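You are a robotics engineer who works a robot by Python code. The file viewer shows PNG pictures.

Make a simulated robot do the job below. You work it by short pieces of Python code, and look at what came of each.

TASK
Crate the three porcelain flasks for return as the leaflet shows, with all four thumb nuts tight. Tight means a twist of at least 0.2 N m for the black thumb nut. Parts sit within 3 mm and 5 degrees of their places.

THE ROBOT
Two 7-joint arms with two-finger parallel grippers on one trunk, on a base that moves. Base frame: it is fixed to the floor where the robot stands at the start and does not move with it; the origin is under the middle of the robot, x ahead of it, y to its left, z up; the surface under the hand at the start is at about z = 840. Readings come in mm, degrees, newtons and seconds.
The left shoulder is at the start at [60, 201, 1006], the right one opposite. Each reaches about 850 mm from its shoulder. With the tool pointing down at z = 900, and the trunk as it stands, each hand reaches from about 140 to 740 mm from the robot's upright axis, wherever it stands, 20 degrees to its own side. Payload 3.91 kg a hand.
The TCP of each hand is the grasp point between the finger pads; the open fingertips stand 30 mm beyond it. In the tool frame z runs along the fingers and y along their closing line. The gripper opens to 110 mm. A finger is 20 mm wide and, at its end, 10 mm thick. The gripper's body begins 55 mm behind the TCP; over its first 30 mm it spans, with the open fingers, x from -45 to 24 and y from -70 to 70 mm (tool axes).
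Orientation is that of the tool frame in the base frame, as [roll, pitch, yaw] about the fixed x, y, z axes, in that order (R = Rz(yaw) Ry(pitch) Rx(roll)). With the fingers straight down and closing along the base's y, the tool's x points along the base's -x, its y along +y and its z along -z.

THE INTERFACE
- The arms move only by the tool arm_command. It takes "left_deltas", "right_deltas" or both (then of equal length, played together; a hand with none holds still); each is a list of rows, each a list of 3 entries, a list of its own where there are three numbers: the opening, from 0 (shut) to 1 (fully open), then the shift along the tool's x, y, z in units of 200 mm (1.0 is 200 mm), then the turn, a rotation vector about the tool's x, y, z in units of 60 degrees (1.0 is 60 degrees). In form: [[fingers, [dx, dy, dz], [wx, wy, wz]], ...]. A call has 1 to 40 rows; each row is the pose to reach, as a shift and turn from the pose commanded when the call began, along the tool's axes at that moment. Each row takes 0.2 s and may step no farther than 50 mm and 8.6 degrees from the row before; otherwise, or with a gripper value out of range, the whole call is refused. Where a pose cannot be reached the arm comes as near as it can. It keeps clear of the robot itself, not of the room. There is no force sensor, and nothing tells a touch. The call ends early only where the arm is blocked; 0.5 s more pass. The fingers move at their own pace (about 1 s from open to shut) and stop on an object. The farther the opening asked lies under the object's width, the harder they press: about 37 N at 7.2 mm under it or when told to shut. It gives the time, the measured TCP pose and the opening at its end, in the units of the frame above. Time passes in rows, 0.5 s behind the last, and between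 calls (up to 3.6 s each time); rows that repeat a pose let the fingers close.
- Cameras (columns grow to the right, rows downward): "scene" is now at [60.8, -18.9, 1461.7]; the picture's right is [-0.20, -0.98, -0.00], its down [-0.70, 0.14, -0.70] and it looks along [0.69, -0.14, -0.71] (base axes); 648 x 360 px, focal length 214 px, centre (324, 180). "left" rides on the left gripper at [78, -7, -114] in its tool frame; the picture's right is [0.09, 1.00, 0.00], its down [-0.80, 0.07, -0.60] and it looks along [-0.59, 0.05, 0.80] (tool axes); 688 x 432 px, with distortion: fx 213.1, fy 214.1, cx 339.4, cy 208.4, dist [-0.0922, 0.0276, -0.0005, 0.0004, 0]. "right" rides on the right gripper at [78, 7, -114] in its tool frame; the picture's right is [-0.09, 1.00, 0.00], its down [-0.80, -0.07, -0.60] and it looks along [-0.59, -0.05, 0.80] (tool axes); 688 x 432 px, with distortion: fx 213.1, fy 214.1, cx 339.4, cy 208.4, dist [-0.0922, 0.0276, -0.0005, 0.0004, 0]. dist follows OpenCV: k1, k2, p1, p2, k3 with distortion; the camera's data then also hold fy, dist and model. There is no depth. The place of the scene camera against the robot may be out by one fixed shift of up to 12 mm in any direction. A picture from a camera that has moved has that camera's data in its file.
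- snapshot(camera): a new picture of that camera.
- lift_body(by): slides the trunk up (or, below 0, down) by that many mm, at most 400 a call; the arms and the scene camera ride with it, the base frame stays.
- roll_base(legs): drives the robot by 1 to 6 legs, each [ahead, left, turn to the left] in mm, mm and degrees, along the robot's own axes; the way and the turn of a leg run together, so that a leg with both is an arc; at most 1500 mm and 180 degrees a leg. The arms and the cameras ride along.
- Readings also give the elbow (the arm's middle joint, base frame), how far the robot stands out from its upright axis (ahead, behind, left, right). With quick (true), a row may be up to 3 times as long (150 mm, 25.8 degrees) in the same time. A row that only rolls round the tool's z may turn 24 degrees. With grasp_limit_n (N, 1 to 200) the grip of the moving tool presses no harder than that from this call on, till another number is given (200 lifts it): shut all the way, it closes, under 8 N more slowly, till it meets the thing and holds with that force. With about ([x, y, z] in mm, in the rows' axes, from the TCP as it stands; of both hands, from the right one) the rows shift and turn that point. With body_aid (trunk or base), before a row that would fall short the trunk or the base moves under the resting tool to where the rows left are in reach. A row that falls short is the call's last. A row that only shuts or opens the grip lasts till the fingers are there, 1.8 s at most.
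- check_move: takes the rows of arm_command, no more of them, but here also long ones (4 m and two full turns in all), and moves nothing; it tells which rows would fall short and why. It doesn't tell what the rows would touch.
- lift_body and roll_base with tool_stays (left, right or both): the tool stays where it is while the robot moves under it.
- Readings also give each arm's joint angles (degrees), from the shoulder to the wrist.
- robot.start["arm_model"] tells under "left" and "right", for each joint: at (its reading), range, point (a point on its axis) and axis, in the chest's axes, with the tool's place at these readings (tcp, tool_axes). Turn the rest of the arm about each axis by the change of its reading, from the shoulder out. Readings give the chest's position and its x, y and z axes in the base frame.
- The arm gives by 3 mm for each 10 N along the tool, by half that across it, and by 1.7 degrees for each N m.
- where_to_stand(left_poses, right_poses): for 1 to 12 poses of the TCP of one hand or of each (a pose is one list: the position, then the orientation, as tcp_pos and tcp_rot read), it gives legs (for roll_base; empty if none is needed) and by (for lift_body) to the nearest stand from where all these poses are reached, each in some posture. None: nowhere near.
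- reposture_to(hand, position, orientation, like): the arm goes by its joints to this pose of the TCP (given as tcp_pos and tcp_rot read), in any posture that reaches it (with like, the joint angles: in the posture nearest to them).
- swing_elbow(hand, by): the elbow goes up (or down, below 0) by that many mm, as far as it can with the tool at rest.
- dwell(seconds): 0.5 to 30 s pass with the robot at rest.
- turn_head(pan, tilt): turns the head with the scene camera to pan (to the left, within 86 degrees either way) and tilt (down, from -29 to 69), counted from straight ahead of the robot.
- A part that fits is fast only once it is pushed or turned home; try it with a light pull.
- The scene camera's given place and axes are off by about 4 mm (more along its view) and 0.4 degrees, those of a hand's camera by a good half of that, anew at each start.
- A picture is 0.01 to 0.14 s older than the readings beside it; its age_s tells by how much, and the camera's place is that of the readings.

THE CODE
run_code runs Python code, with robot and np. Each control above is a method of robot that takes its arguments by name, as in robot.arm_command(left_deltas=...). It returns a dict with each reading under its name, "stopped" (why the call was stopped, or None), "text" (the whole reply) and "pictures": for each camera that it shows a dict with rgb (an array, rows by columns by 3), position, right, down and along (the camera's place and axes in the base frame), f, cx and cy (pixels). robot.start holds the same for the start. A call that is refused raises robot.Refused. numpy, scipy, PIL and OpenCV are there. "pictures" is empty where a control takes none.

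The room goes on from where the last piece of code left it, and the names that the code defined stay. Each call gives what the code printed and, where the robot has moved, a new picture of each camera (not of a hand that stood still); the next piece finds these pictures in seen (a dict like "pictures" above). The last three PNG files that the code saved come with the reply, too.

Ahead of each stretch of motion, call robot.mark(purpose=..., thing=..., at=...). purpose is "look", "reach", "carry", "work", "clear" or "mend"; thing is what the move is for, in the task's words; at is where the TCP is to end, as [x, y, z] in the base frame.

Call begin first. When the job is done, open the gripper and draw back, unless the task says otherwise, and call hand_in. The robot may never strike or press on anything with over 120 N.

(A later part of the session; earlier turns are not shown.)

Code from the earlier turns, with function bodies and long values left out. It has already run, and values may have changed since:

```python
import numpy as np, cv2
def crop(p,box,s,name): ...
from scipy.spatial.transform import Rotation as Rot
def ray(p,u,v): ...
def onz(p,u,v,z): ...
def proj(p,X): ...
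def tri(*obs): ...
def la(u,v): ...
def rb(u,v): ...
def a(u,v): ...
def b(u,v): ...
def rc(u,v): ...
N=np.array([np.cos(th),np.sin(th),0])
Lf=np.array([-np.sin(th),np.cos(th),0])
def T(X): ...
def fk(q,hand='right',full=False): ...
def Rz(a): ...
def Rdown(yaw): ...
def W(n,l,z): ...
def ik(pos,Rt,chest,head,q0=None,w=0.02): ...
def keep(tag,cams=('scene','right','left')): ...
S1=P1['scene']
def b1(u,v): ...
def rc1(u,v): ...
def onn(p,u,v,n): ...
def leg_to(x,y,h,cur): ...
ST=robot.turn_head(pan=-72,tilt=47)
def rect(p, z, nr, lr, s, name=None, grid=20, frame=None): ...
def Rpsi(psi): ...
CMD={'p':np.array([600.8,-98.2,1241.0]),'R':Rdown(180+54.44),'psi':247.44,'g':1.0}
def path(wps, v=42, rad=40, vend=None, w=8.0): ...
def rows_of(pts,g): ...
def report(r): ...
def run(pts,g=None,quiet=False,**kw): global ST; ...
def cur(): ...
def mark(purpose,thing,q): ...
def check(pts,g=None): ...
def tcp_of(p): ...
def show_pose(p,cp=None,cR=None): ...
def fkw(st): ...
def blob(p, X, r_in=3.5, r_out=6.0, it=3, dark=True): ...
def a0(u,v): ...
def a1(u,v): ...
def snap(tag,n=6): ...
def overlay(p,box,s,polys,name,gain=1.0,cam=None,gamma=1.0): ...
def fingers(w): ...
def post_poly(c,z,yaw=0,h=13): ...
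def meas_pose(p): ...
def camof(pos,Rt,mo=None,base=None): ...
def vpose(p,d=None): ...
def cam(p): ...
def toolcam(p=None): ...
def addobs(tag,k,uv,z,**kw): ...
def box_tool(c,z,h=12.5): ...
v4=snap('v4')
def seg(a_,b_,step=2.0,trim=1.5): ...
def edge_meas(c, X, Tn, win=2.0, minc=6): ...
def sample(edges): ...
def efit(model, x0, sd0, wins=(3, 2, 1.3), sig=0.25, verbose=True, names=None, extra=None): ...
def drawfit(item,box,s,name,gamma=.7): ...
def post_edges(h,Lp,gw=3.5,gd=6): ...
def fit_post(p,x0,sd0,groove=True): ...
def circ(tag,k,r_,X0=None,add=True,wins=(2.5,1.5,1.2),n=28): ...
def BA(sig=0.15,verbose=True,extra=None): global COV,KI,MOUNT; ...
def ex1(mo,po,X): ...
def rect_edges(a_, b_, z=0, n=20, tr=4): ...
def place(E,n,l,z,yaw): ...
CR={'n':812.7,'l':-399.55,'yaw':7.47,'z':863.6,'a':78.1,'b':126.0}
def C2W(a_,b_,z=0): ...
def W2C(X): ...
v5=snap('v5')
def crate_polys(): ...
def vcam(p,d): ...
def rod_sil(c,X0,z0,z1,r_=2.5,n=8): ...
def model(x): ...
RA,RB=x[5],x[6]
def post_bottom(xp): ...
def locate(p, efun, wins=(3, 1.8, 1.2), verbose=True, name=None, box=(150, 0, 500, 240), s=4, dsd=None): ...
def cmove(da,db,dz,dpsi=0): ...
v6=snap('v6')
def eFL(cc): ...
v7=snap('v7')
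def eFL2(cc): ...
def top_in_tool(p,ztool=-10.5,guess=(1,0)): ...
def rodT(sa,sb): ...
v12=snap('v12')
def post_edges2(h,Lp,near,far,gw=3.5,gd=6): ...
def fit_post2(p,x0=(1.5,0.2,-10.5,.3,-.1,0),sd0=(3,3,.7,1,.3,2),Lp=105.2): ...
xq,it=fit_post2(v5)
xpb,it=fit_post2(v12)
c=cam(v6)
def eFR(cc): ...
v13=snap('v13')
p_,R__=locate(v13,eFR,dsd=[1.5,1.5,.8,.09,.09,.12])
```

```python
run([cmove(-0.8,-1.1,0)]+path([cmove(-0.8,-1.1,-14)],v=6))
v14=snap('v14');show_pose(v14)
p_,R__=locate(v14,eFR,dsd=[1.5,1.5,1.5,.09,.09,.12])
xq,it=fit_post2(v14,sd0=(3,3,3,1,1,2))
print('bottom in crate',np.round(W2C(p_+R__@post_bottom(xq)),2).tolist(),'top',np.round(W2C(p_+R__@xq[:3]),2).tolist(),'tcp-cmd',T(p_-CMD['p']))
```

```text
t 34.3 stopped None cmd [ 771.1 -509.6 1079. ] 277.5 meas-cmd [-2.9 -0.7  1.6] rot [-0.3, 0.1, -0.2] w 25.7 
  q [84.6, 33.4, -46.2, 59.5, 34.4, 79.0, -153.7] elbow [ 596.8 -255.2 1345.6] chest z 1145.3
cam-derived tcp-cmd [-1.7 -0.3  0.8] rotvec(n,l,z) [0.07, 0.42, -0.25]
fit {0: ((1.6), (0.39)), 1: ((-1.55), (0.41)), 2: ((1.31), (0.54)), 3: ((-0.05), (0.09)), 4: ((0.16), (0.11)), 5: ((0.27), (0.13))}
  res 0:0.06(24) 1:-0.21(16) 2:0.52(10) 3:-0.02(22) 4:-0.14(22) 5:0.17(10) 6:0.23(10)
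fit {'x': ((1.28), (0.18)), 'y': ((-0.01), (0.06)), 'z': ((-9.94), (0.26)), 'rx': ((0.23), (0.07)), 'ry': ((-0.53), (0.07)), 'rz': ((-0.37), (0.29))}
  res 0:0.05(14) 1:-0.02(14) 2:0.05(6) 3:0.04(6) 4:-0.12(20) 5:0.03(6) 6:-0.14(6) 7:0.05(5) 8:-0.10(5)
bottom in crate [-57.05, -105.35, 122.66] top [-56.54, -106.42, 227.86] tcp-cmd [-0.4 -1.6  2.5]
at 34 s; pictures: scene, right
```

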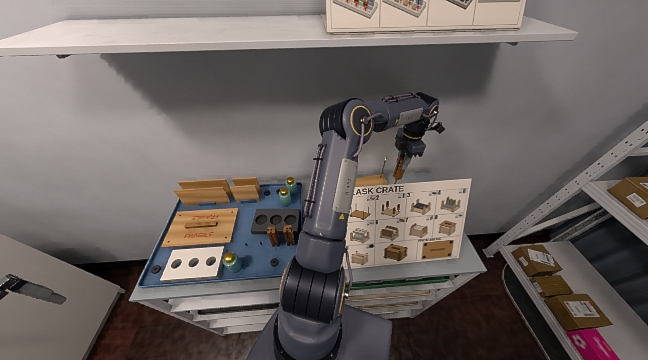

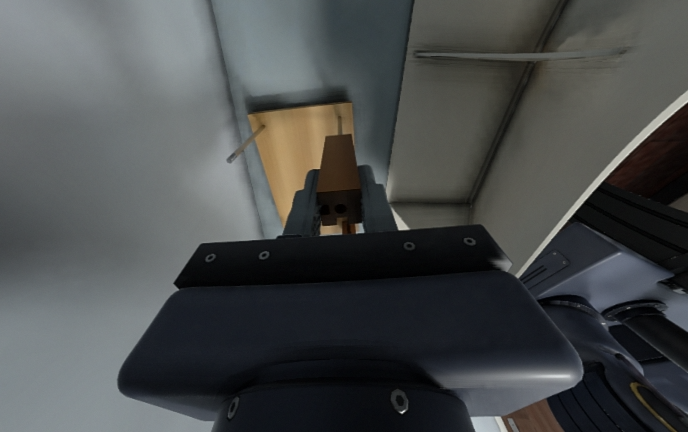

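```python
run(path([cmove(-0.3,0.5,-121)],v=22))
v15=snap('v15',2);show_pose(v15)
mark('clear','corner post',cur()+[0,0,110,0])
q=cur();run([q],[0.40])
v16=snap('v16');show_pose(v16)
def eFR2(cc):
    a_=CR['a'];return [('s',(a_,-105,0),(a_,30,0),25),('s',(-a_,-122,0),(-a_,-95,0),10),('s',(-a_+4,-125.7,0),(a_-4,-125.7,0),20)]+rod_sil(cc,np.array([RA,-RB,0.]),10,105,2.74,22)
p_,R__=locate(v16,eFR2,name='a.png',box=(120,60,420,260),s=4)
xq,it=fit_post2(v16,sd0=(3,3,3,1,1,3))
print('bottom in crate',np.round(W2C(p_+R__@post_bottom(xq)),2).tolist(),'top',np.round(W2C(p_+R__@xq[:3]),2).tolist(),'tcp-cmd',T(p_-CMD['p']))
```

```text
t 36.2 stopped None cmd [ 770.8 -509.1  958. ] 277.5 meas-cmd [-3.5 -0.5  3.5] rot [-0.2, 0.0, -0.2] w 25.7 
  q [85.2, 42.8, -42.8, 66.0, 40.0, 64.7, -157.5] elbow [ 622.1 -264.5 1302.6] chest z 1145.2
cam-derived tcp-cmd [-2.9  0.1  2.7] rotvec(n,l,z) [-0.12, 0.17, -0.31]
t 37.1 stopped None cmd [ 770.8 -509.1  958. ] 277.5 meas-cmd [-3.3 -0.2  0.9] rot [-0.2, 0.0, -0.2] w 43.6 
  q [85.1, 42.9, -42.7, 66.2, 40.0, 64.3, -157.6] elbow [ 625.5 -267.2 1301.7] chest z 1145.0
cam-derived tcp-cmd [-2.9 -0.9  0.9] rotvec(n,l,z) [-0.13, 0.24, -0.27]
fit {0: ((0.42), (0.26)), 1: ((-1.25), (0.19)), 2: ((-3.07), (0.43)), 3: ((-0.05), (0.09)), 4: ((-0.47), (0.14)), 5: ((0.02), (0.08))}
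  res 0:0.06(21) 1:0.06(10) 2:0.33(15) 3:0.27(22) 4:-0.28(21)
fit {'x': ((2.3), (0.23)), 'y': ((0.33), (0.18)), 'z': ((-14.37), (0.33)), 'rx': ((-0.03), (0.18)), 'ry': ((1.35), (0.09)), 'rz': ((-0.93), (0.39))}
  res 0:-0.55(12) 1:0.31(14) 2:-0.03(6) 3:-0.33(6) 4:-0.59(14) 5:0.16(6) 6:-0.03(6) 7:-0.16(5) 8:0.29(5)
bottom in crate [-58.93, -109.27, 1.45] top [-59.32, -106.7, 106.62] tcp-cmd [-2.4 -1.7 -2.1]
at 37 s; pictures: scene, right, a.png
```

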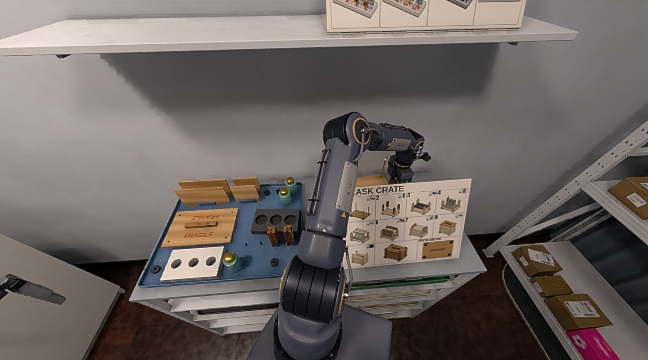

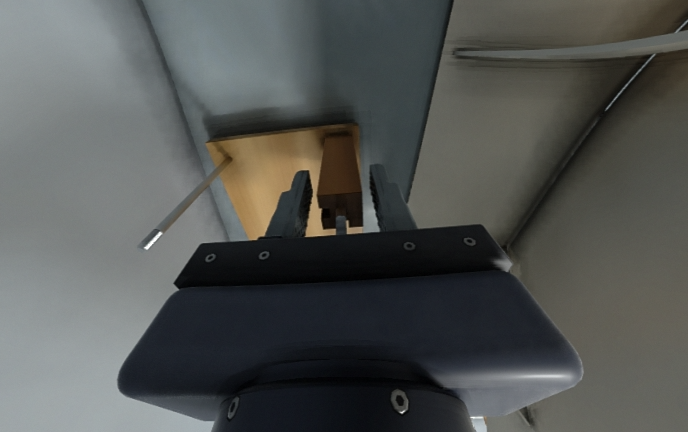

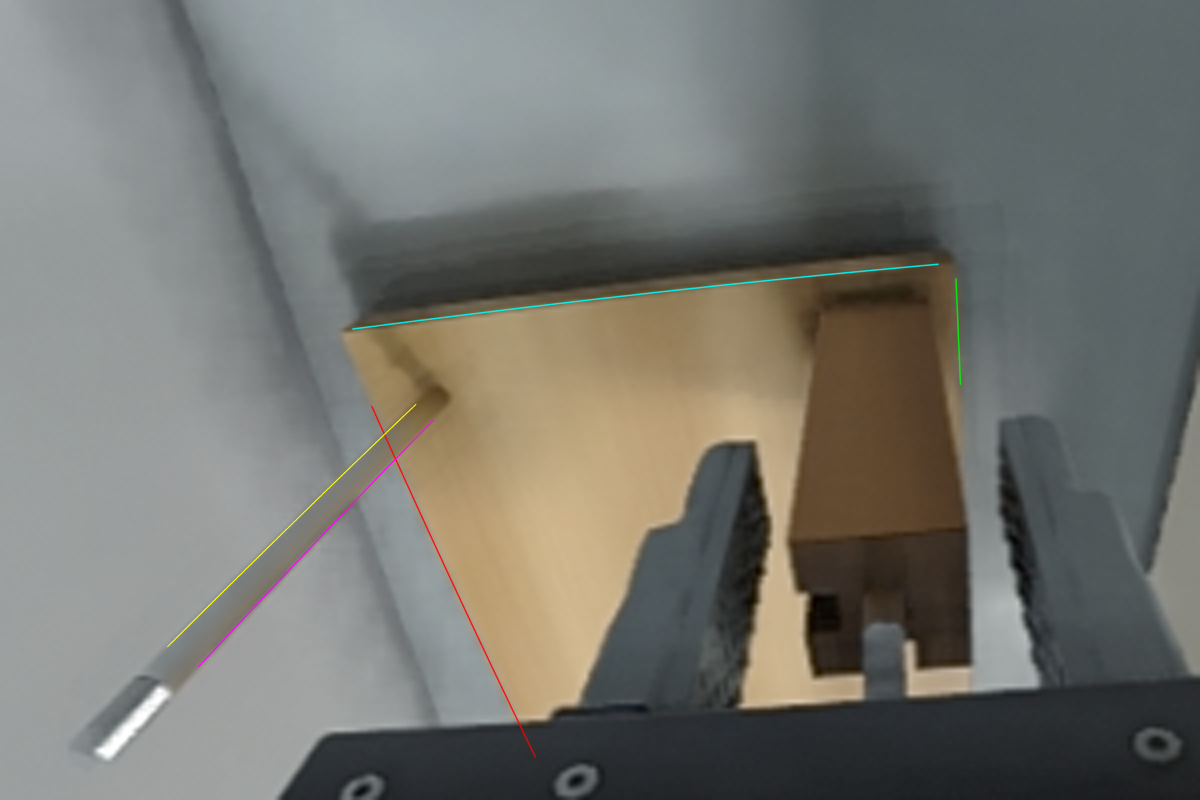

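```python
c=cur();tgt=(597.6,-25.2,937,270)
mark('reach','corner post',tgt)
run(path([(c[0],c[1],1065,277.5),(735,-150,1065,274),(597.6,-25.2,1045,270),tgt],rad=[25,70,35]))
v17=snap('v17');show_pose(v17)
x,it=top_in_tool(v17);print(x);drawfit(it,(270,110,410,250),5,'a.png')
```

```text
t 41.6 stopped None cmd [597.6 -25.2 937. ] 270.0 meas-cmd [-0.9 -0.9 -0.4] rot [-0.2, -0.1, 0.4] w 43.6 
  q [7.9, 22.4, -33.5, 127.2, -9.3, 21.6, -52.6] elbow [ 505.3  -98.  1431.3] chest z 1145.6
cam-derived tcp-cmd [-0.9  0.8 -0.3] rotvec(n,l,z) [-0.02, 0.24, 0.2]
[ 0.8 -3.1  3.5]
at 42 s; pictures: scene, right, a.png
```

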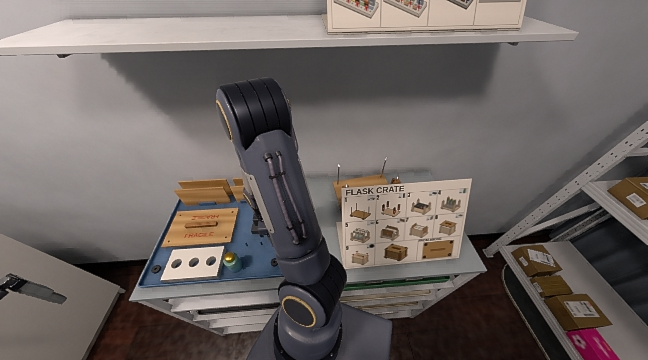

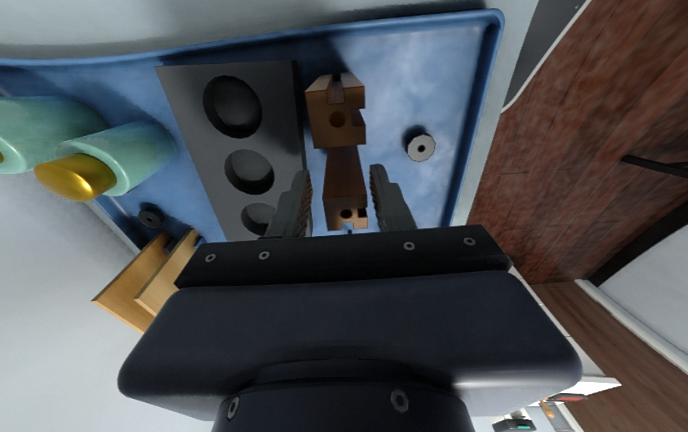

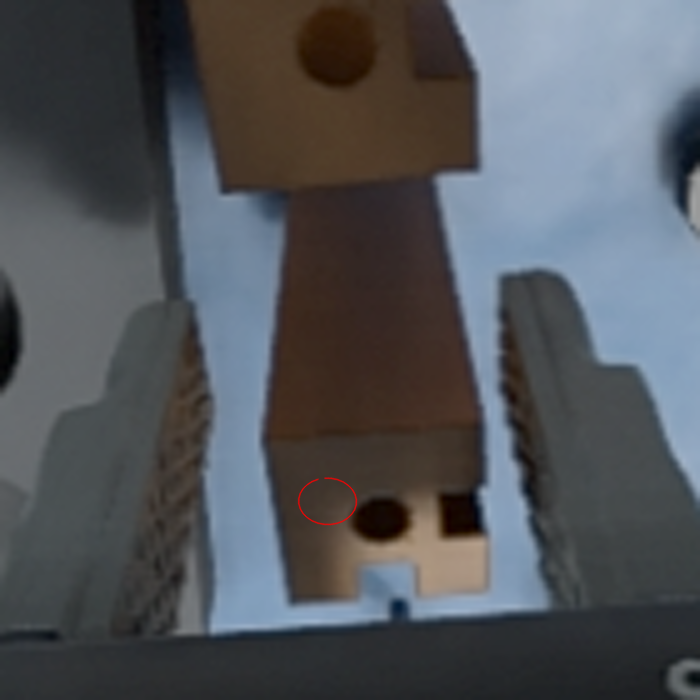

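```python
def top_in_tool(p,ztool=-10.5,uv=None):
    c=toolcam(p)
    if uv is None:
        g=cv2.GaussianBlur(p['f32'].mean(2),(0,0),2.0)-cv2.GaussianBlur(p['f32'].mean(2),(0,0),5.0);w=g[202:220,331:350];j=np.unravel_index(np.argmin(w),w.shape);uv=(331+j[1],202+j[0])
    G=onz(c,*uv,ztool)
    def model(x): return [(c,*sample([('c',(x[0],x[1],ztool),x[2],0,360,28)]))]
    x=efit(model,[G[0],G[1],3.7],[5,5,.2],wins=(2.5,1.5,1.2),verbose=False);return x,model(x)[0]
zt=T(vpose(v17)[0])[2]-949.3
x,it=top_in_tool(v17,zt);print(zt,x)
q=cur()+[-x[1],0.5-x[0],1.5,0]
run([q,q],[0.32,0.30],quiet=True);run([q],[0.0])
v18=snap('v18',3);show_pose(v18)
t=rodT(1,-1);tgt=(t[0]+1.2,t[1]+2.4,1100,277.5)
mark('carry','corner post',(t[0],t[1],960))
print(check([np.array(x) for x in [(597,-25,1085,270),(790,-200,1115,275),(tgt[0],tgt[1],1114,277.5),tgt,(tgt[0],tgt[1],960,277.5)]]))
```

```text
-12.626864126106511 [-1.1  3.3  3.6]
t 43.9 stopped None cmd [594.3 -23.6 938.5] 270.0 meas-cmd [-1.8  0.   1.4] rot [0.0, -0.3, 0.2] w 25.3 
  q [6.0, 22.1, -34.5, 127.8, -10.1, 21.7, -50.9] elbow [ 501.5  -96.1 1437.2] chest z 1145.5
cam-derived tcp-cmd [-0.9 -0.8 -0.1] rotvec(n,l,z) [-0.34, 0.03, 0.14]
right hand would fall short: row 3 (row 3: joint 4 at its end (1 is at the shoulder); short by 7.0 mm and 0.0 degrees; another posture of the arm reaches the last pose; with body_aid the robot looks for a place from which the rows are in reach)
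at 44 s; pictures: scene, right
```

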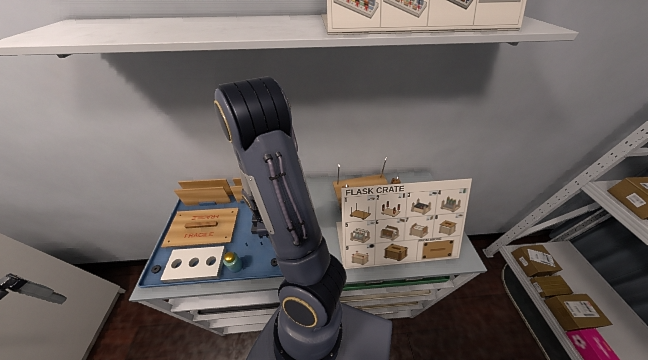

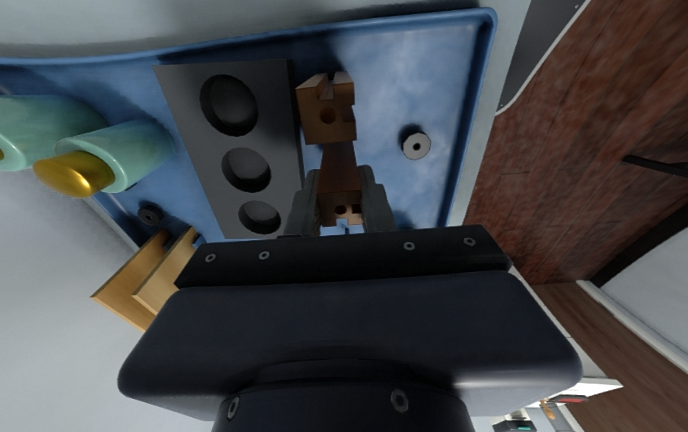

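```python
def chest(st):
    C=np.array(st['chest axes']);return np.array(st['chest position']),np.degrees(np.arctan2(C[0,1],C[0,0]))
def slide(dl,n_goal=None):
    global ST
    c0_,h0=chest(ST);dn=0 if n_goal is None else n_goal-T(c0_)[0]
    d=Rz(-h0)@(Lf*dl+N*dn)
    r=robot.roll_base(legs=[[float(d[0]),float(d[1]),0.0]]);ST=r
    c1,h1=chest(r);rel=Rz(h1-h0)@(CMD['p']-c0_)
    CMD['p']=np.r_[(c1+rel)[:2],CMD['p'][2]];CMD['psi']+=h1-h0;CMD['R']=Rpsi(CMD['psi'])
    print('chest',T(c0_),'->',T(c1),'heading',round(h0,2),round(h1,2));report(r)
q=cur()
run(path([(q[0],q[1],1075,270),(650,-40,1100,271)],rad=40))
slide(-70)
print(check([np.array(x) for x in [(800,-250,1115,275),(tgt[0],tgt[1],1114,277.5),tgt,(tgt[0],tgt[1],960,277.5)]]))
```

```text
t 45.7 stopped None cmd [ 650.  -40. 1100.] 271.0 meas-cmd [-2.  -0.8  2. ] rot [-0.2, -0.1, 0.0] w 25.3 
  q [-7.4, -1.9, -41.4, 111.1, -20.4, 60.5, -49.1] elbow [ 449.6 -222.  1462.4] chest z 1145.6
chest [ 134.1 -144.3 1145.6] -> [ 133.8 -215.5 1145.4] heading 54.44 54.33
t 47.1 stopped None cmd [ 649.9 -112.2 1100. ] 270.88 meas-cmd [-2.  -0.5  1.7] rot [-0.2, -0.1, np.float64(0.02)] w 25.3 
  q [-7.4, -1.9, -41.4, 111.2, -20.5, 60.5, -49.0] elbow [ 448.6 -293.8 1463.1] chest z 1145.4
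every row is in reach
at 47 s; pictures: scene, right, left
```

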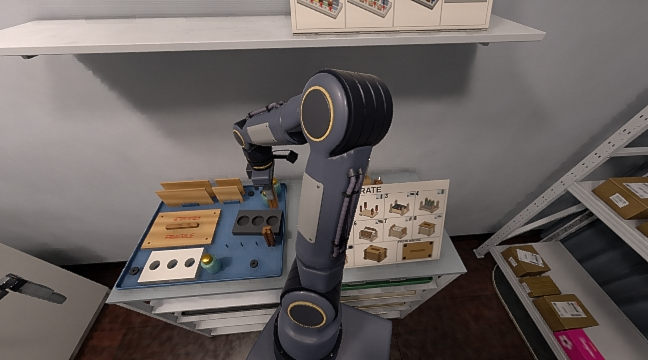

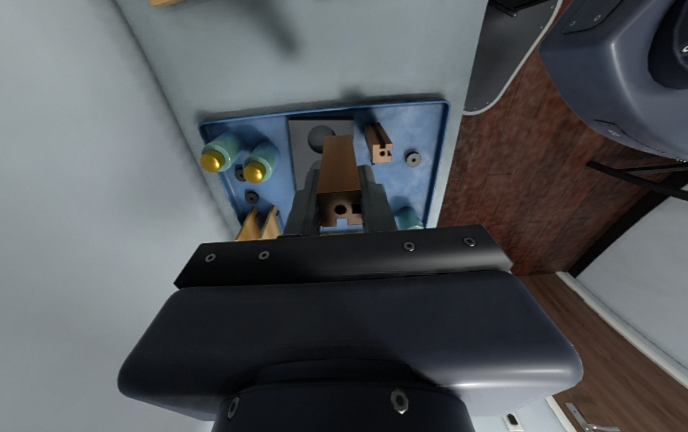

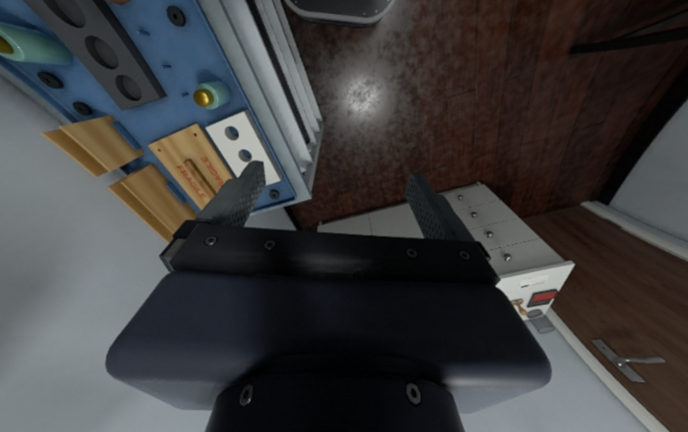

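```python
print('floor/wall',[T(onz(S1,u,v,0)) for u,v in [(165,237.8),(200,239),(215,239.3)]])
S3=seen['scene']
crop(S3,(30,240,130,290),10,'a.png')
rect(cam(v12),840,(870,990),(-620,-380),4,'b.png')
rect(cam(v16),840,(870,990),(-620,-380),4,'c.png')
```

```text
floor/wall [array([ 936.9, 1346.4,    0. ]), array([ 934.2, 1049.9,    0. ]), array([935. , 924.4,   0. ])]
at 47 s; pictures: a.png, b.png, c.png
```

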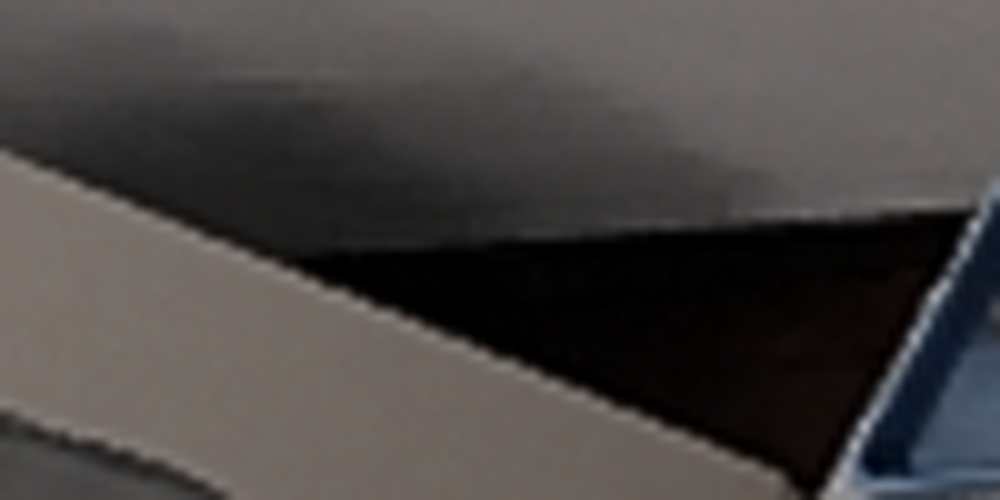

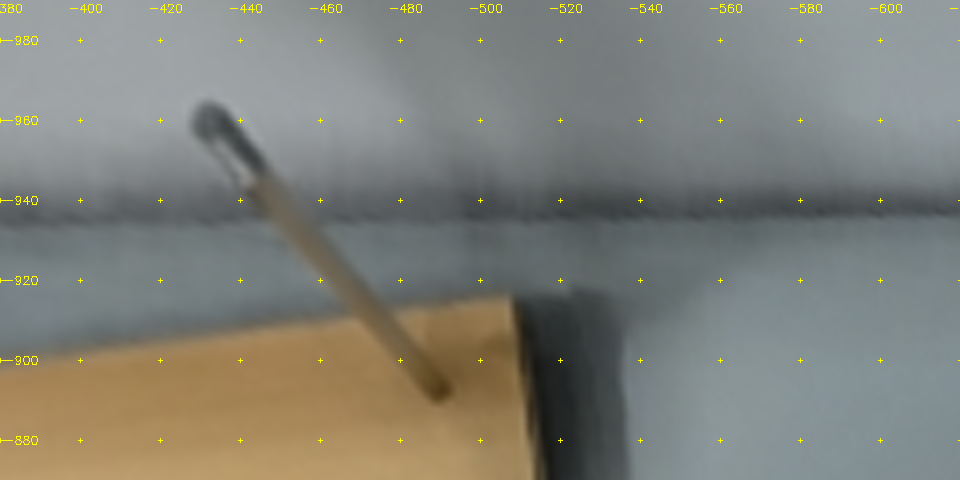

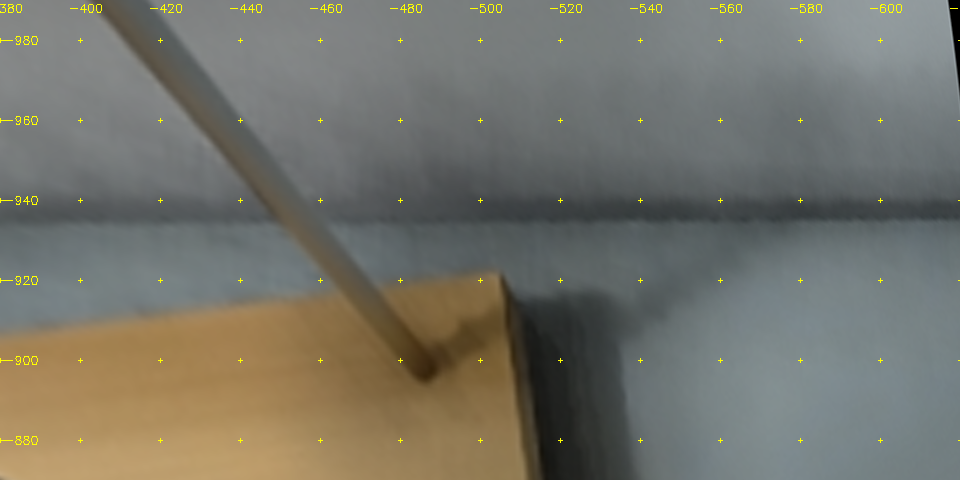

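```python
def model(x):
    out=[]
    for p,l0,l1 in [(v4,-275,-335),(v5,-280,-390),(v7,-290,-385),(v12,-400,-590),(v14,-420,-590)]:
        E=[('s',W(x[0]+(l0+266)*x[2],l0,x[1]),W(x[0]+(l1+266)*x[2],l1,x[1]),20)]
        out.append((cam(p),*sample(E)))
    return out
crop(v5,(470,0,660,250),4,'a.png');crop(v12,(470,0,688,260),4,'b.png')
for p,uvs in [(v4,[(497,164),(572,3)]),(v5,[(493,232),(560,100),(634,3)]),(v7,[(510,268),(600,148),(686,58)]),(v12,[(500,243),(600,98),(686,15)])]:
    for z in (1090,1100): print(p['tag'],z,[T(onz(cam(p),*uv,z)) for uv in uvs])
```

```text
v4 1090 [array([ 613.8, -255.8, 1090. ]), array([ 616.9, -344.9, 1090. ])]
v4 1100 [array([ 622.2, -260.2, 1100. ]), array([ 625.1, -343.2, 1100. ])]
v5 1090 [array([ 610.1, -264.5, 1090. ]), array([ 619., -367., 1090.]), array([ 616.7, -403.1, 1090. ])]
v5 1100 [array([ 620.7, -273.4, 1100. ]), array([ 629., -368., 1100.]), array([ 626.8, -401.2, 1100. ])]
v7 1090 [array([ 608.1, -255.7, 1090. ]), array([ 612.7, -349.8, 1090. ]), array([ 614.1, -382.4, 1090. ])]
v7 1100 [array([ 622.2, -268.4, 1100. ]), array([ 626.4, -352.7, 1100. ]), array([ 627.7, -382. , 1100. ])]
v12 1090 [array([ 619.2, -461.7, 1090. ]), array([ 620.1, -580.7, 1090. ]), array([ 615.4, -610.3, 1090. ])]
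v12 1100 [array([ 631.1, -471.7, 1100. ]), array([ 631.9, -581.6, 1100. ]), array([ 627.6, -608.8, 1100. ])]
at 47 s; pictures: a.png, b.png
```

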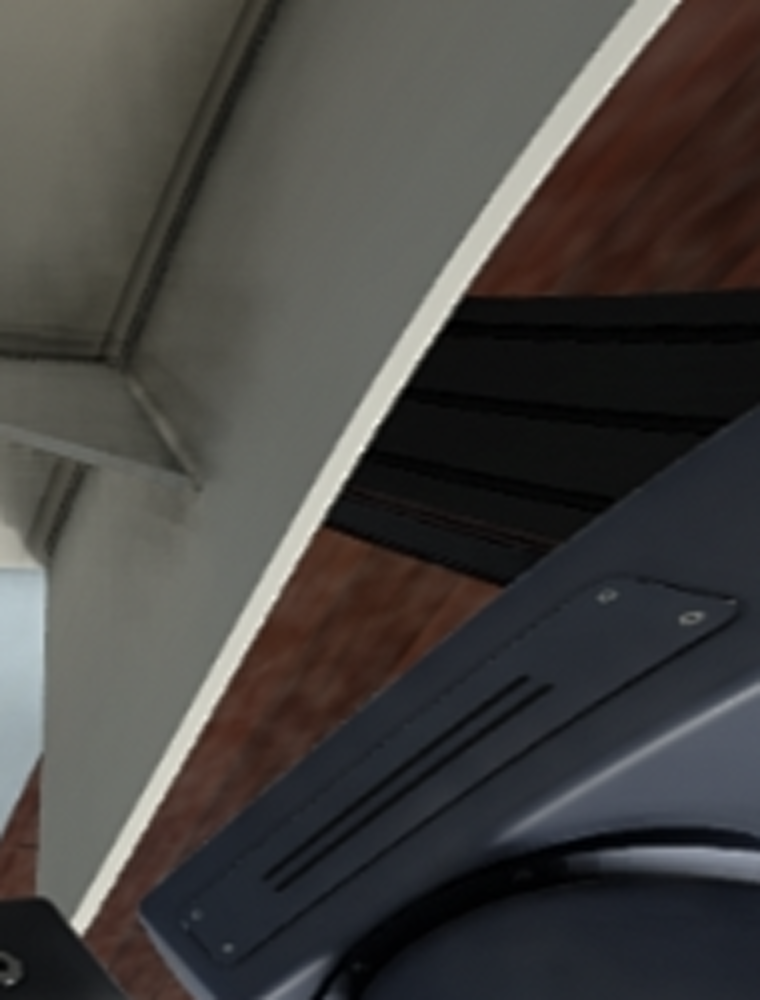

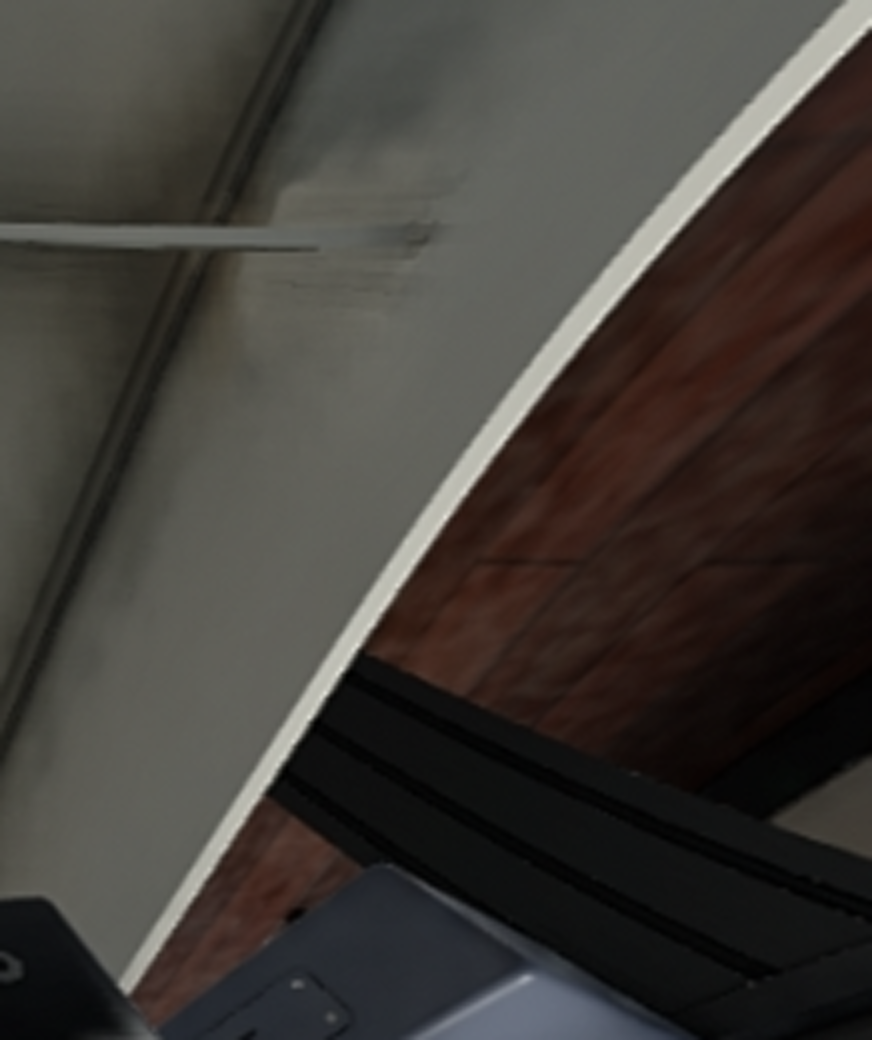

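```python
t=T(C2W(-26.5,-105.5));tgt=(t[0]+2,t[1]+1.5,1033,277.5)
mark('reach','crate base',tgt)
run(path([(790,-260,1110,276),(tgt[0],tgt[1],1100,277.5),tgt],rad=[70,45]))
v19=snap('v19');show_pose(v19)
xpc,it=fit_post2(v19);print(post_bottom(xpc))
overlay(cam(v19),(180,40,440,240),5,crate_polys(),'a.png',gamma=.8)
```

```text
t 50.3 stopped None cmd [ 802.6 -506.1 1033. ] 277.5 meas-cmd [-2.9  1.2  3.5] rot [-0.2, -0.1, -0.2] w 25.2 
  q [70.9, 33.1, -47.5, 68.7, 32.3, 69.5, -145.9] elbow [ 605.4 -283.3 1350.5] chest z 1145.1
cam-derived tcp-cmd [-1.4  4.1  3.8] rotvec(n,l,z) [-0.07, 0.11, -0.24]
fit {'x': ((1.0), (0.18)), 'y': ((0.02), (0.06)), 'z': ((-10.66), (0.26)), 'rx': ((0.25), (0.07)), 'ry': ((-0.49), (0.07)), 'rz': ((-0.25), (0.32))}
  res 0:0.03(14) 1:-0.01(14) 2:0.05(6) 3:0.14(6) 4:0.09(20) 5:0.08(6) 6:-0.01(6) 7:-0.08(5) 8:-0.69(5)
[ 0.1 -0.4 94.5]
at 50 s; pictures: scene, right, a.png
```

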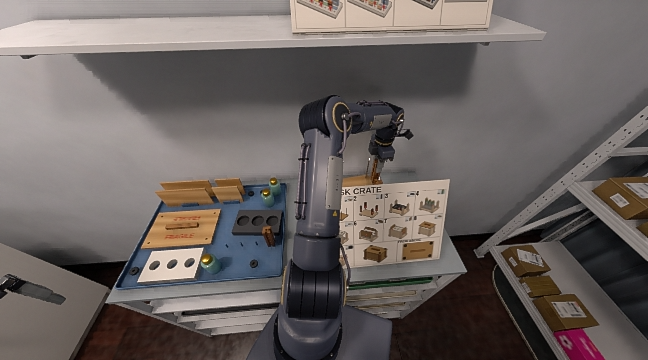

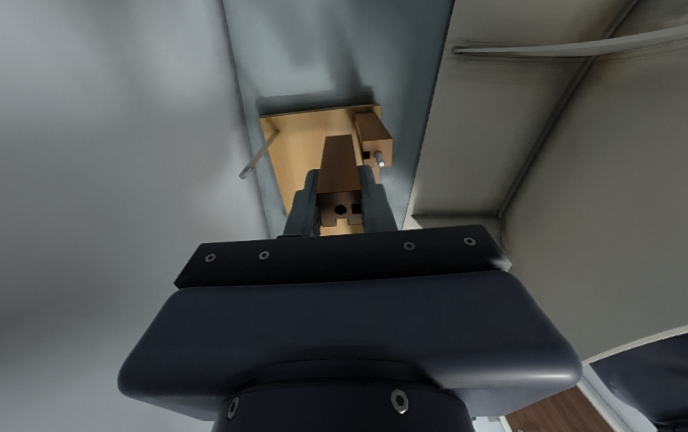

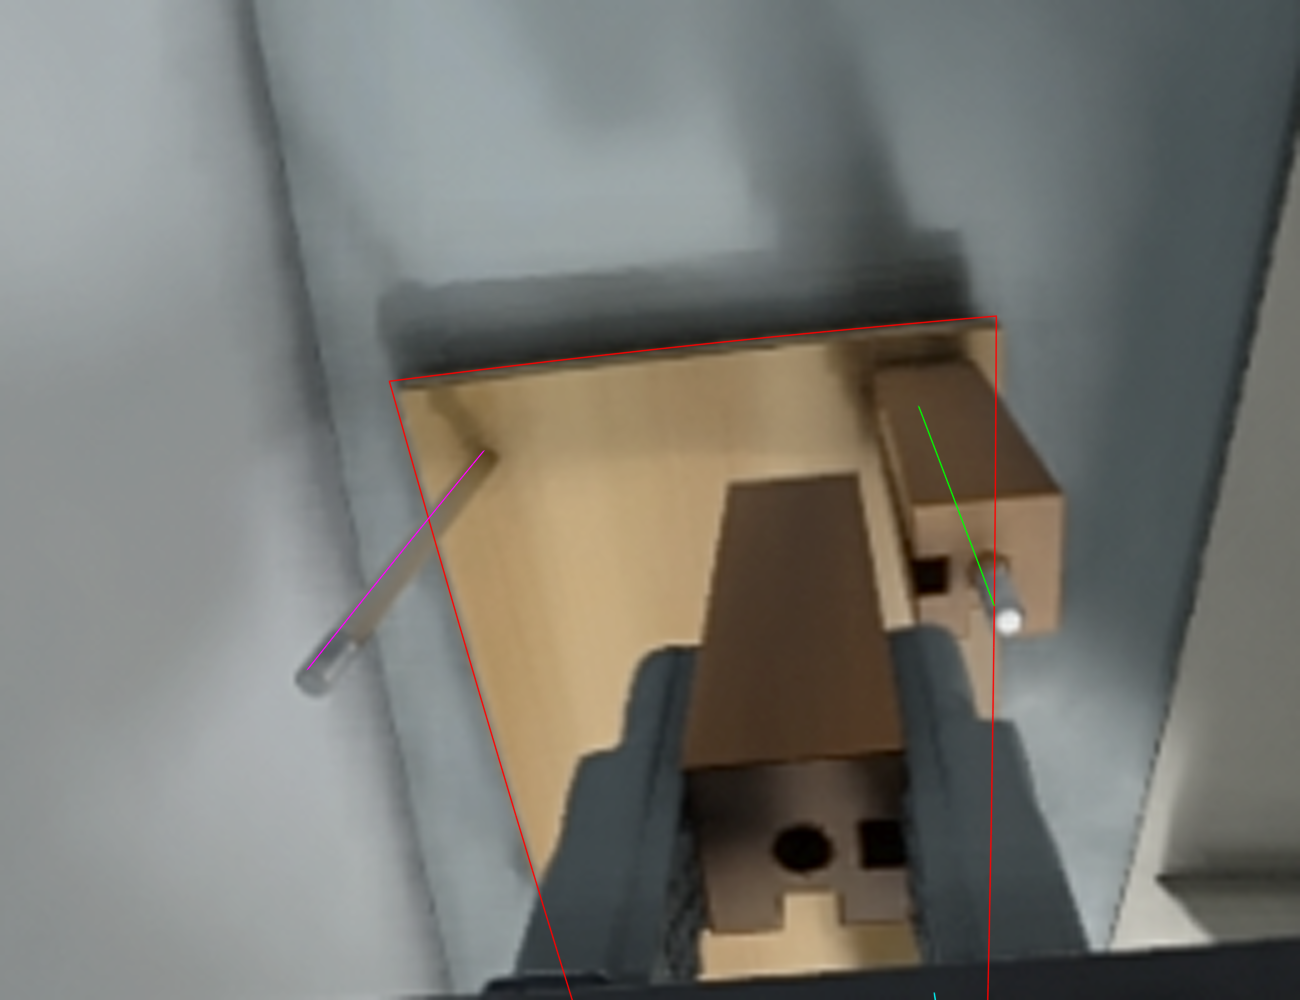

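```python
ZT=131.0;ZP=108.2
def locate2(p,efun,csd=(1,1,.2),wins=(4,2.5,1.5,1.2),name=None,box=(150,0,500,240),s=4,dsd=(.7,.7,.7,.09,.09,.09),commit=True,verbose=True,guess=None,extra=None):
    g0=np.array(guess if guess is not None else [CR['n'],CR['l'],CR['yaw']],float)
    M=Rz(g0[2]-13);cc={'position':M.T@(cam(p)['position']-W(g0[0],g0[1],CR['z']))}
    X0,T0,ID=sample(efun(cc) if callable(efun) else efun)
    def model(x):
        M=Rz(x[2]-13);return [(vcam(p,x[3:]),X0@M.T+W(x[0],x[1],CR['z']),T0@M.T,ID)]
    x=efit(model,np.r_[g0,np.zeros(6)],np.r_[csd,dsd],wins=wins,verbose=verbose,names='n l yaw dx dy dz rx ry rz'.split())
    p['d']=x[3:]
    if commit: CR.update(n=x[0],l=x[1],yaw=x[2])
    if name: drawfit(model(x)[0],box,s,name)
    return vpose(p)
def eR(cc):
    a_=CR['a'];return [('s',(a_,-105,0),(a_,-20,0),25),('s',(-35,-125.7,0),(a_-4,-125.7,0),14),('s',(-a_,-124,0),(-a_,-112,0),5)]+rod_sil(cc,np.array([RA,-RB,0.]),10,105,2.74,20)+[('c',(-RA,-RB,ZT),2.1,0,360,14)]
p_,R__=locate2(v19,eR,name='a.png',box=(215,70,415,230),s=6)
print('held bottom',W2C(p_+R__@post_bottom(xpc)),'tcp-cmd',T(p_-CMD['p']))
```

```text
fit {'n': ((812.0), (0.79)), 'l': ((-399.51), (0.6)), 'yaw': ((7.46), (0.13)), 'dx': ((0.4), (0.77)), 'dy': ((-0.12), (0.59)), 'dz': ((-0.37), (0.39)), 'rx': ((-0.55), (0.1)), 'ry': ((0.11), (0.06)), 'rz': ((0.0), (0.08))}
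  res 0:0.04(24) 1:0.54(12) 2:0.15(5) 3:-0.21(20) 4:-0.15(20) 5:0.22(14)
held bottom [ -24.4 -102.8   78.1] tcp-cmd [-1.7  2.6  3.3]
at 50 s; pictures: a.png
```

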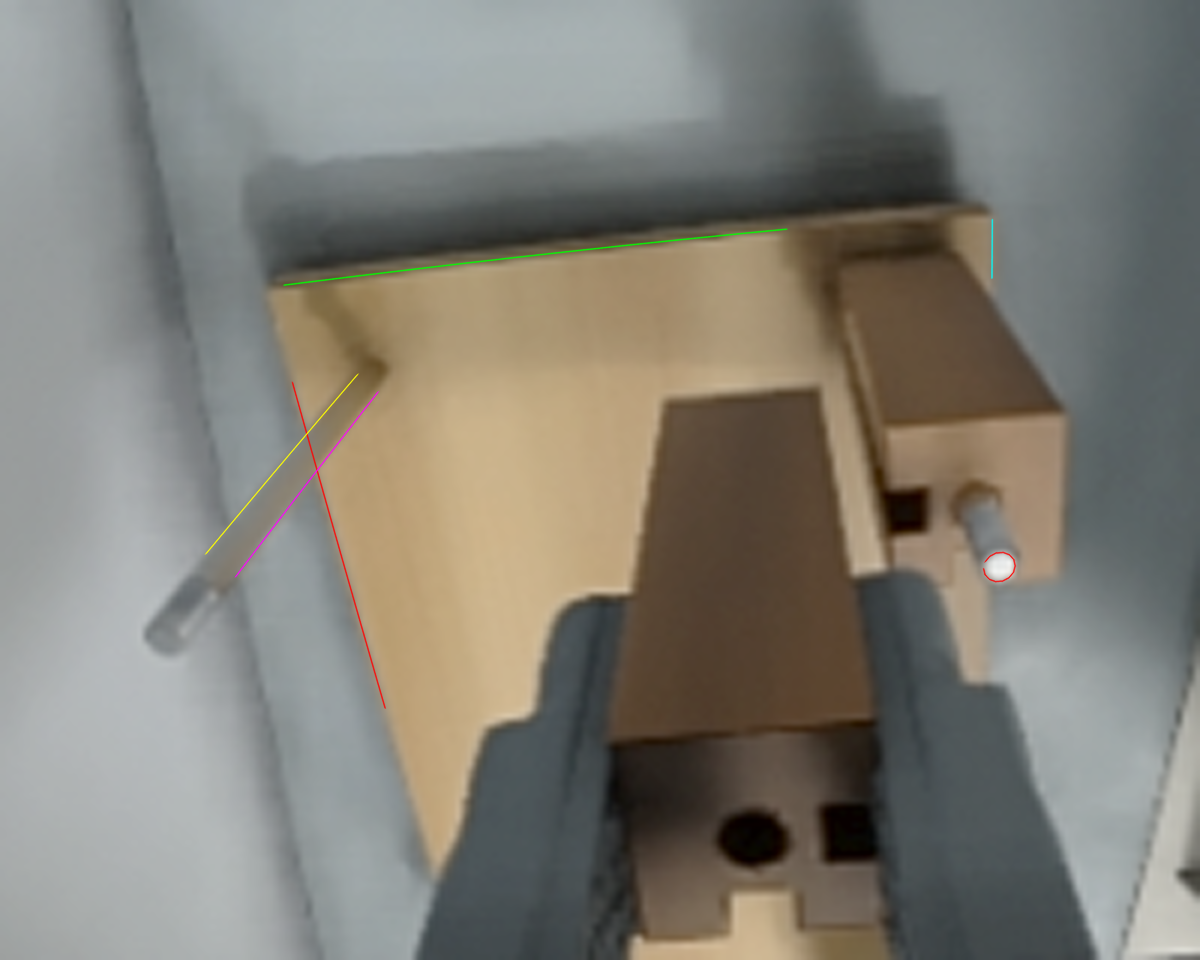

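```python
mark('work','crate base',cmove(-42,2,0))
run(path([cmove(-7.5,-2,-2),cmove(-15,-1,-2,-1.0)],v=5,rad=2))
v20=snap('v20');show_pose(v20)
xq,it=fit_post2(v20,sd0=(3,3,3,3,3,3));print(post_bottom(xq))
overlay(cam(v20),(180,40,440,240),5,crate_polys(),'a.png',gamma=.8)
```

```text
t 51.7 stopped None cmd [ 787.9 -509.1 1031. ] 276.5 meas-cmd [-0.5 -1.4  3.2] rot [0.0, 0.0, 0.3] w 25.2 
  q [71.5, 31.9, -47.4, 71.5, 32.4, 68.0, -147.5] elbow [ 598.9 -287.7 1356.1] chest z 1145.1
cam-derived tcp-cmd [0.4 0.3 2.9] rotvec(n,l,z) [0.1, 0.02, 0.19]
fit {'x': ((1.26), (0.19)), 'y': ((0.04), (0.06)), 'z': ((-11.06), (0.27)), 'rx': ((0.28), (0.07)), 'ry': ((-0.58), (0.07)), 'rz': ((0.12), (0.31))}
  res 0:0.02(14) 1:-0.06(14) 2:0.03(6) 3:0.08(6) 4:0.03(20) 5:-0.01(6) 6:-0.07(6) 7:0.00(5) 8:-0.48(5)
[ 0.2 -0.5 94.1]
at 52 s; pictures: scene, right, a.png
```

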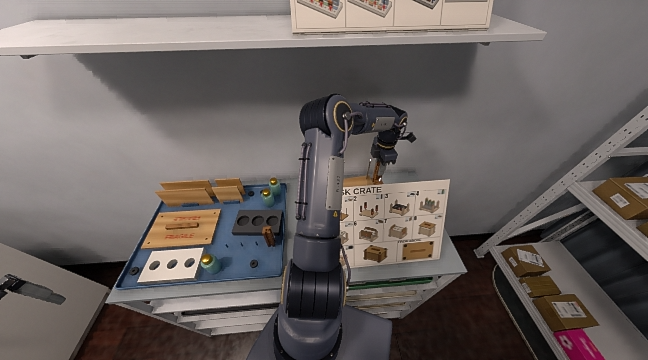

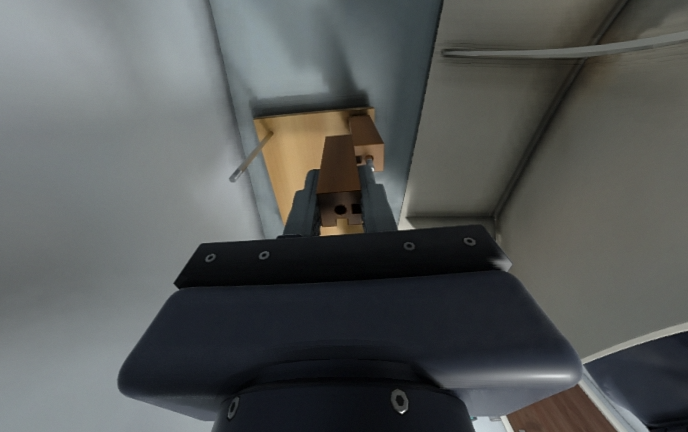

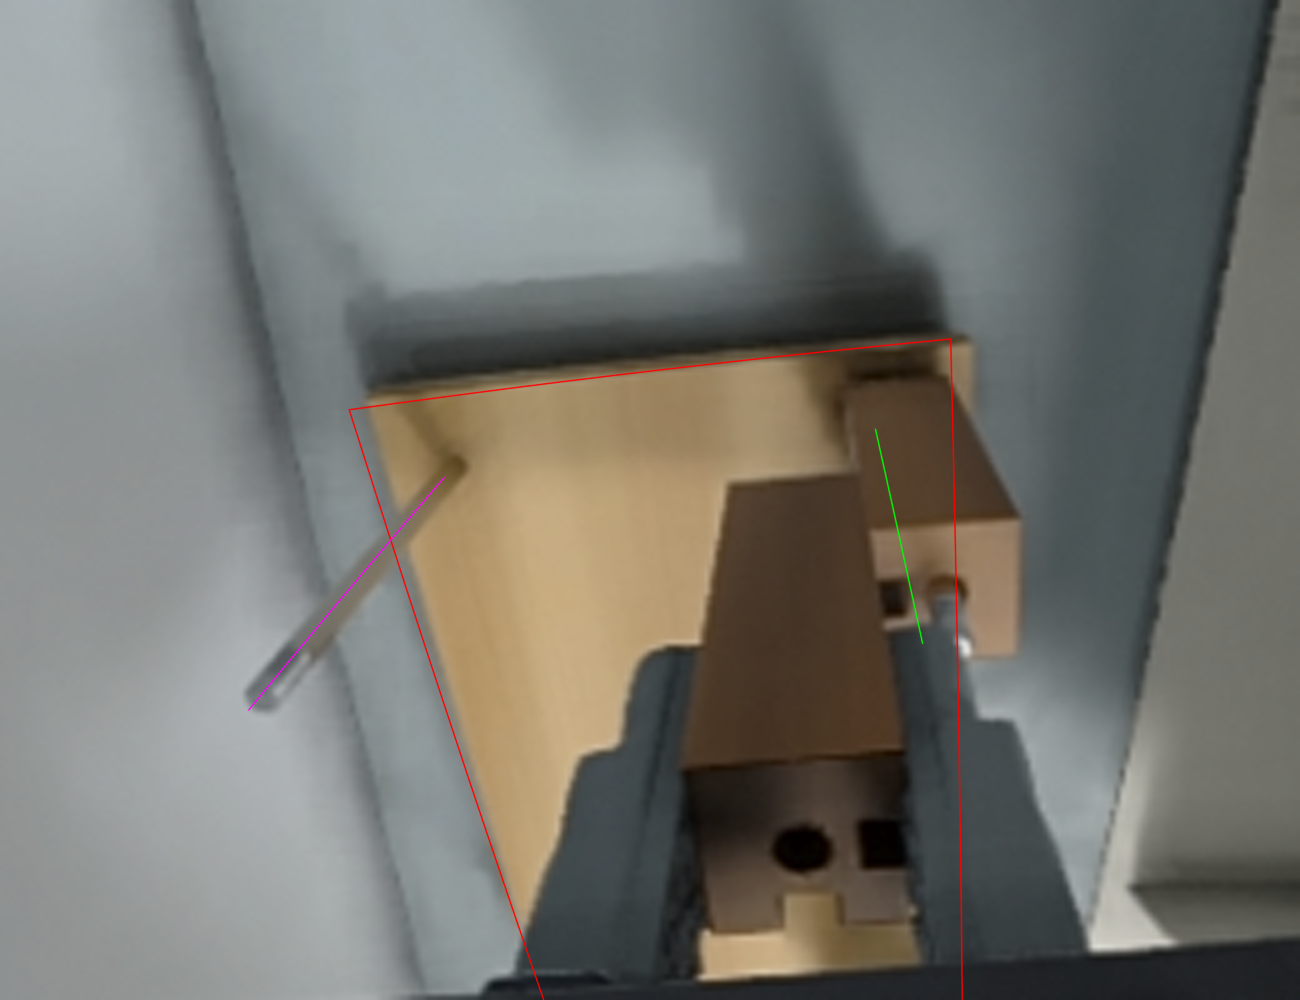

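```python
CR0=dict(CR)
def eR2(cc):
    a_=CR['a'];return [('s',(a_,-105,0),(a_,0,0),25),('s',(-30,-125.7,0),(a_-4,-125.7,0),14),('s',(-a_,-124,0),(-a_,-112,0),6)]+rod_sil(cc,np.array([RA,-RB,0.]),10,105,2.74,20)
p_,R__=locate2(v20,eR2,csd=(5,5,3),guess=[809,-399.5,6.0],name='a.png',box=(215,70,415,230),s=6)
print('held bottom',W2C(p_+R__@post_bottom(xq)),'tcp-cmd',T(p_-CMD['p']))
print([rodT(*s) for s in [(-1,1),(-1,-1),(1,1),(1,-1)]])
# rod tip height from v19
c=cam(v19)
def model(x): return [(c,*sample([('c',(x[0],x[1],994.6),x[2],0,360,16)]))]
g=onz(c,215+999/6-.42,70+566/6-.42,994.6);x=efit(model,[g[0],g[1],2.1],[3,3,.3],wins=(1.5,1.2));uv=proj(c,[x[0],x[1],994.6])[0];print(uv)
```

```text
fit {'n': ((811.99), (0.85)), 'l': ((-400.18), (0.78)), 'yaw': ((5.96), (0.17)), 'dx': ((-0.05), (0.7)), 'dy': ((0.02), (0.69)), 'dz': ((-0.93), (0.5)), 'rx': ((-0.01), (0.09)), 'ry': ((-0.6), (0.15)), 'rz': ((0.0), (0.09))}
  res 0:0.06(25) 1:0.25(14) 2:0.13(6) 3:-0.10(20) 4:-0.20(20)
held bottom [ -34.  -106.3   75.4] tcp-cmd [-0.1 -0.5  2.1]
[array([ 743.5, -301.2,  863.6]), array([ 765.4, -511.1,  863.6]), array([ 858.6, -289.2,  863.6]), array([ 880.5, -499.1,  863.6])]
fit {0: ((633.42), (0.08)), 1: ((-671.47), (0.08)), 2: ((1.89), (0.05))}
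  res 0:0.00(16)
[381.2 163.9]
at 52 s; pictures: a.png
```

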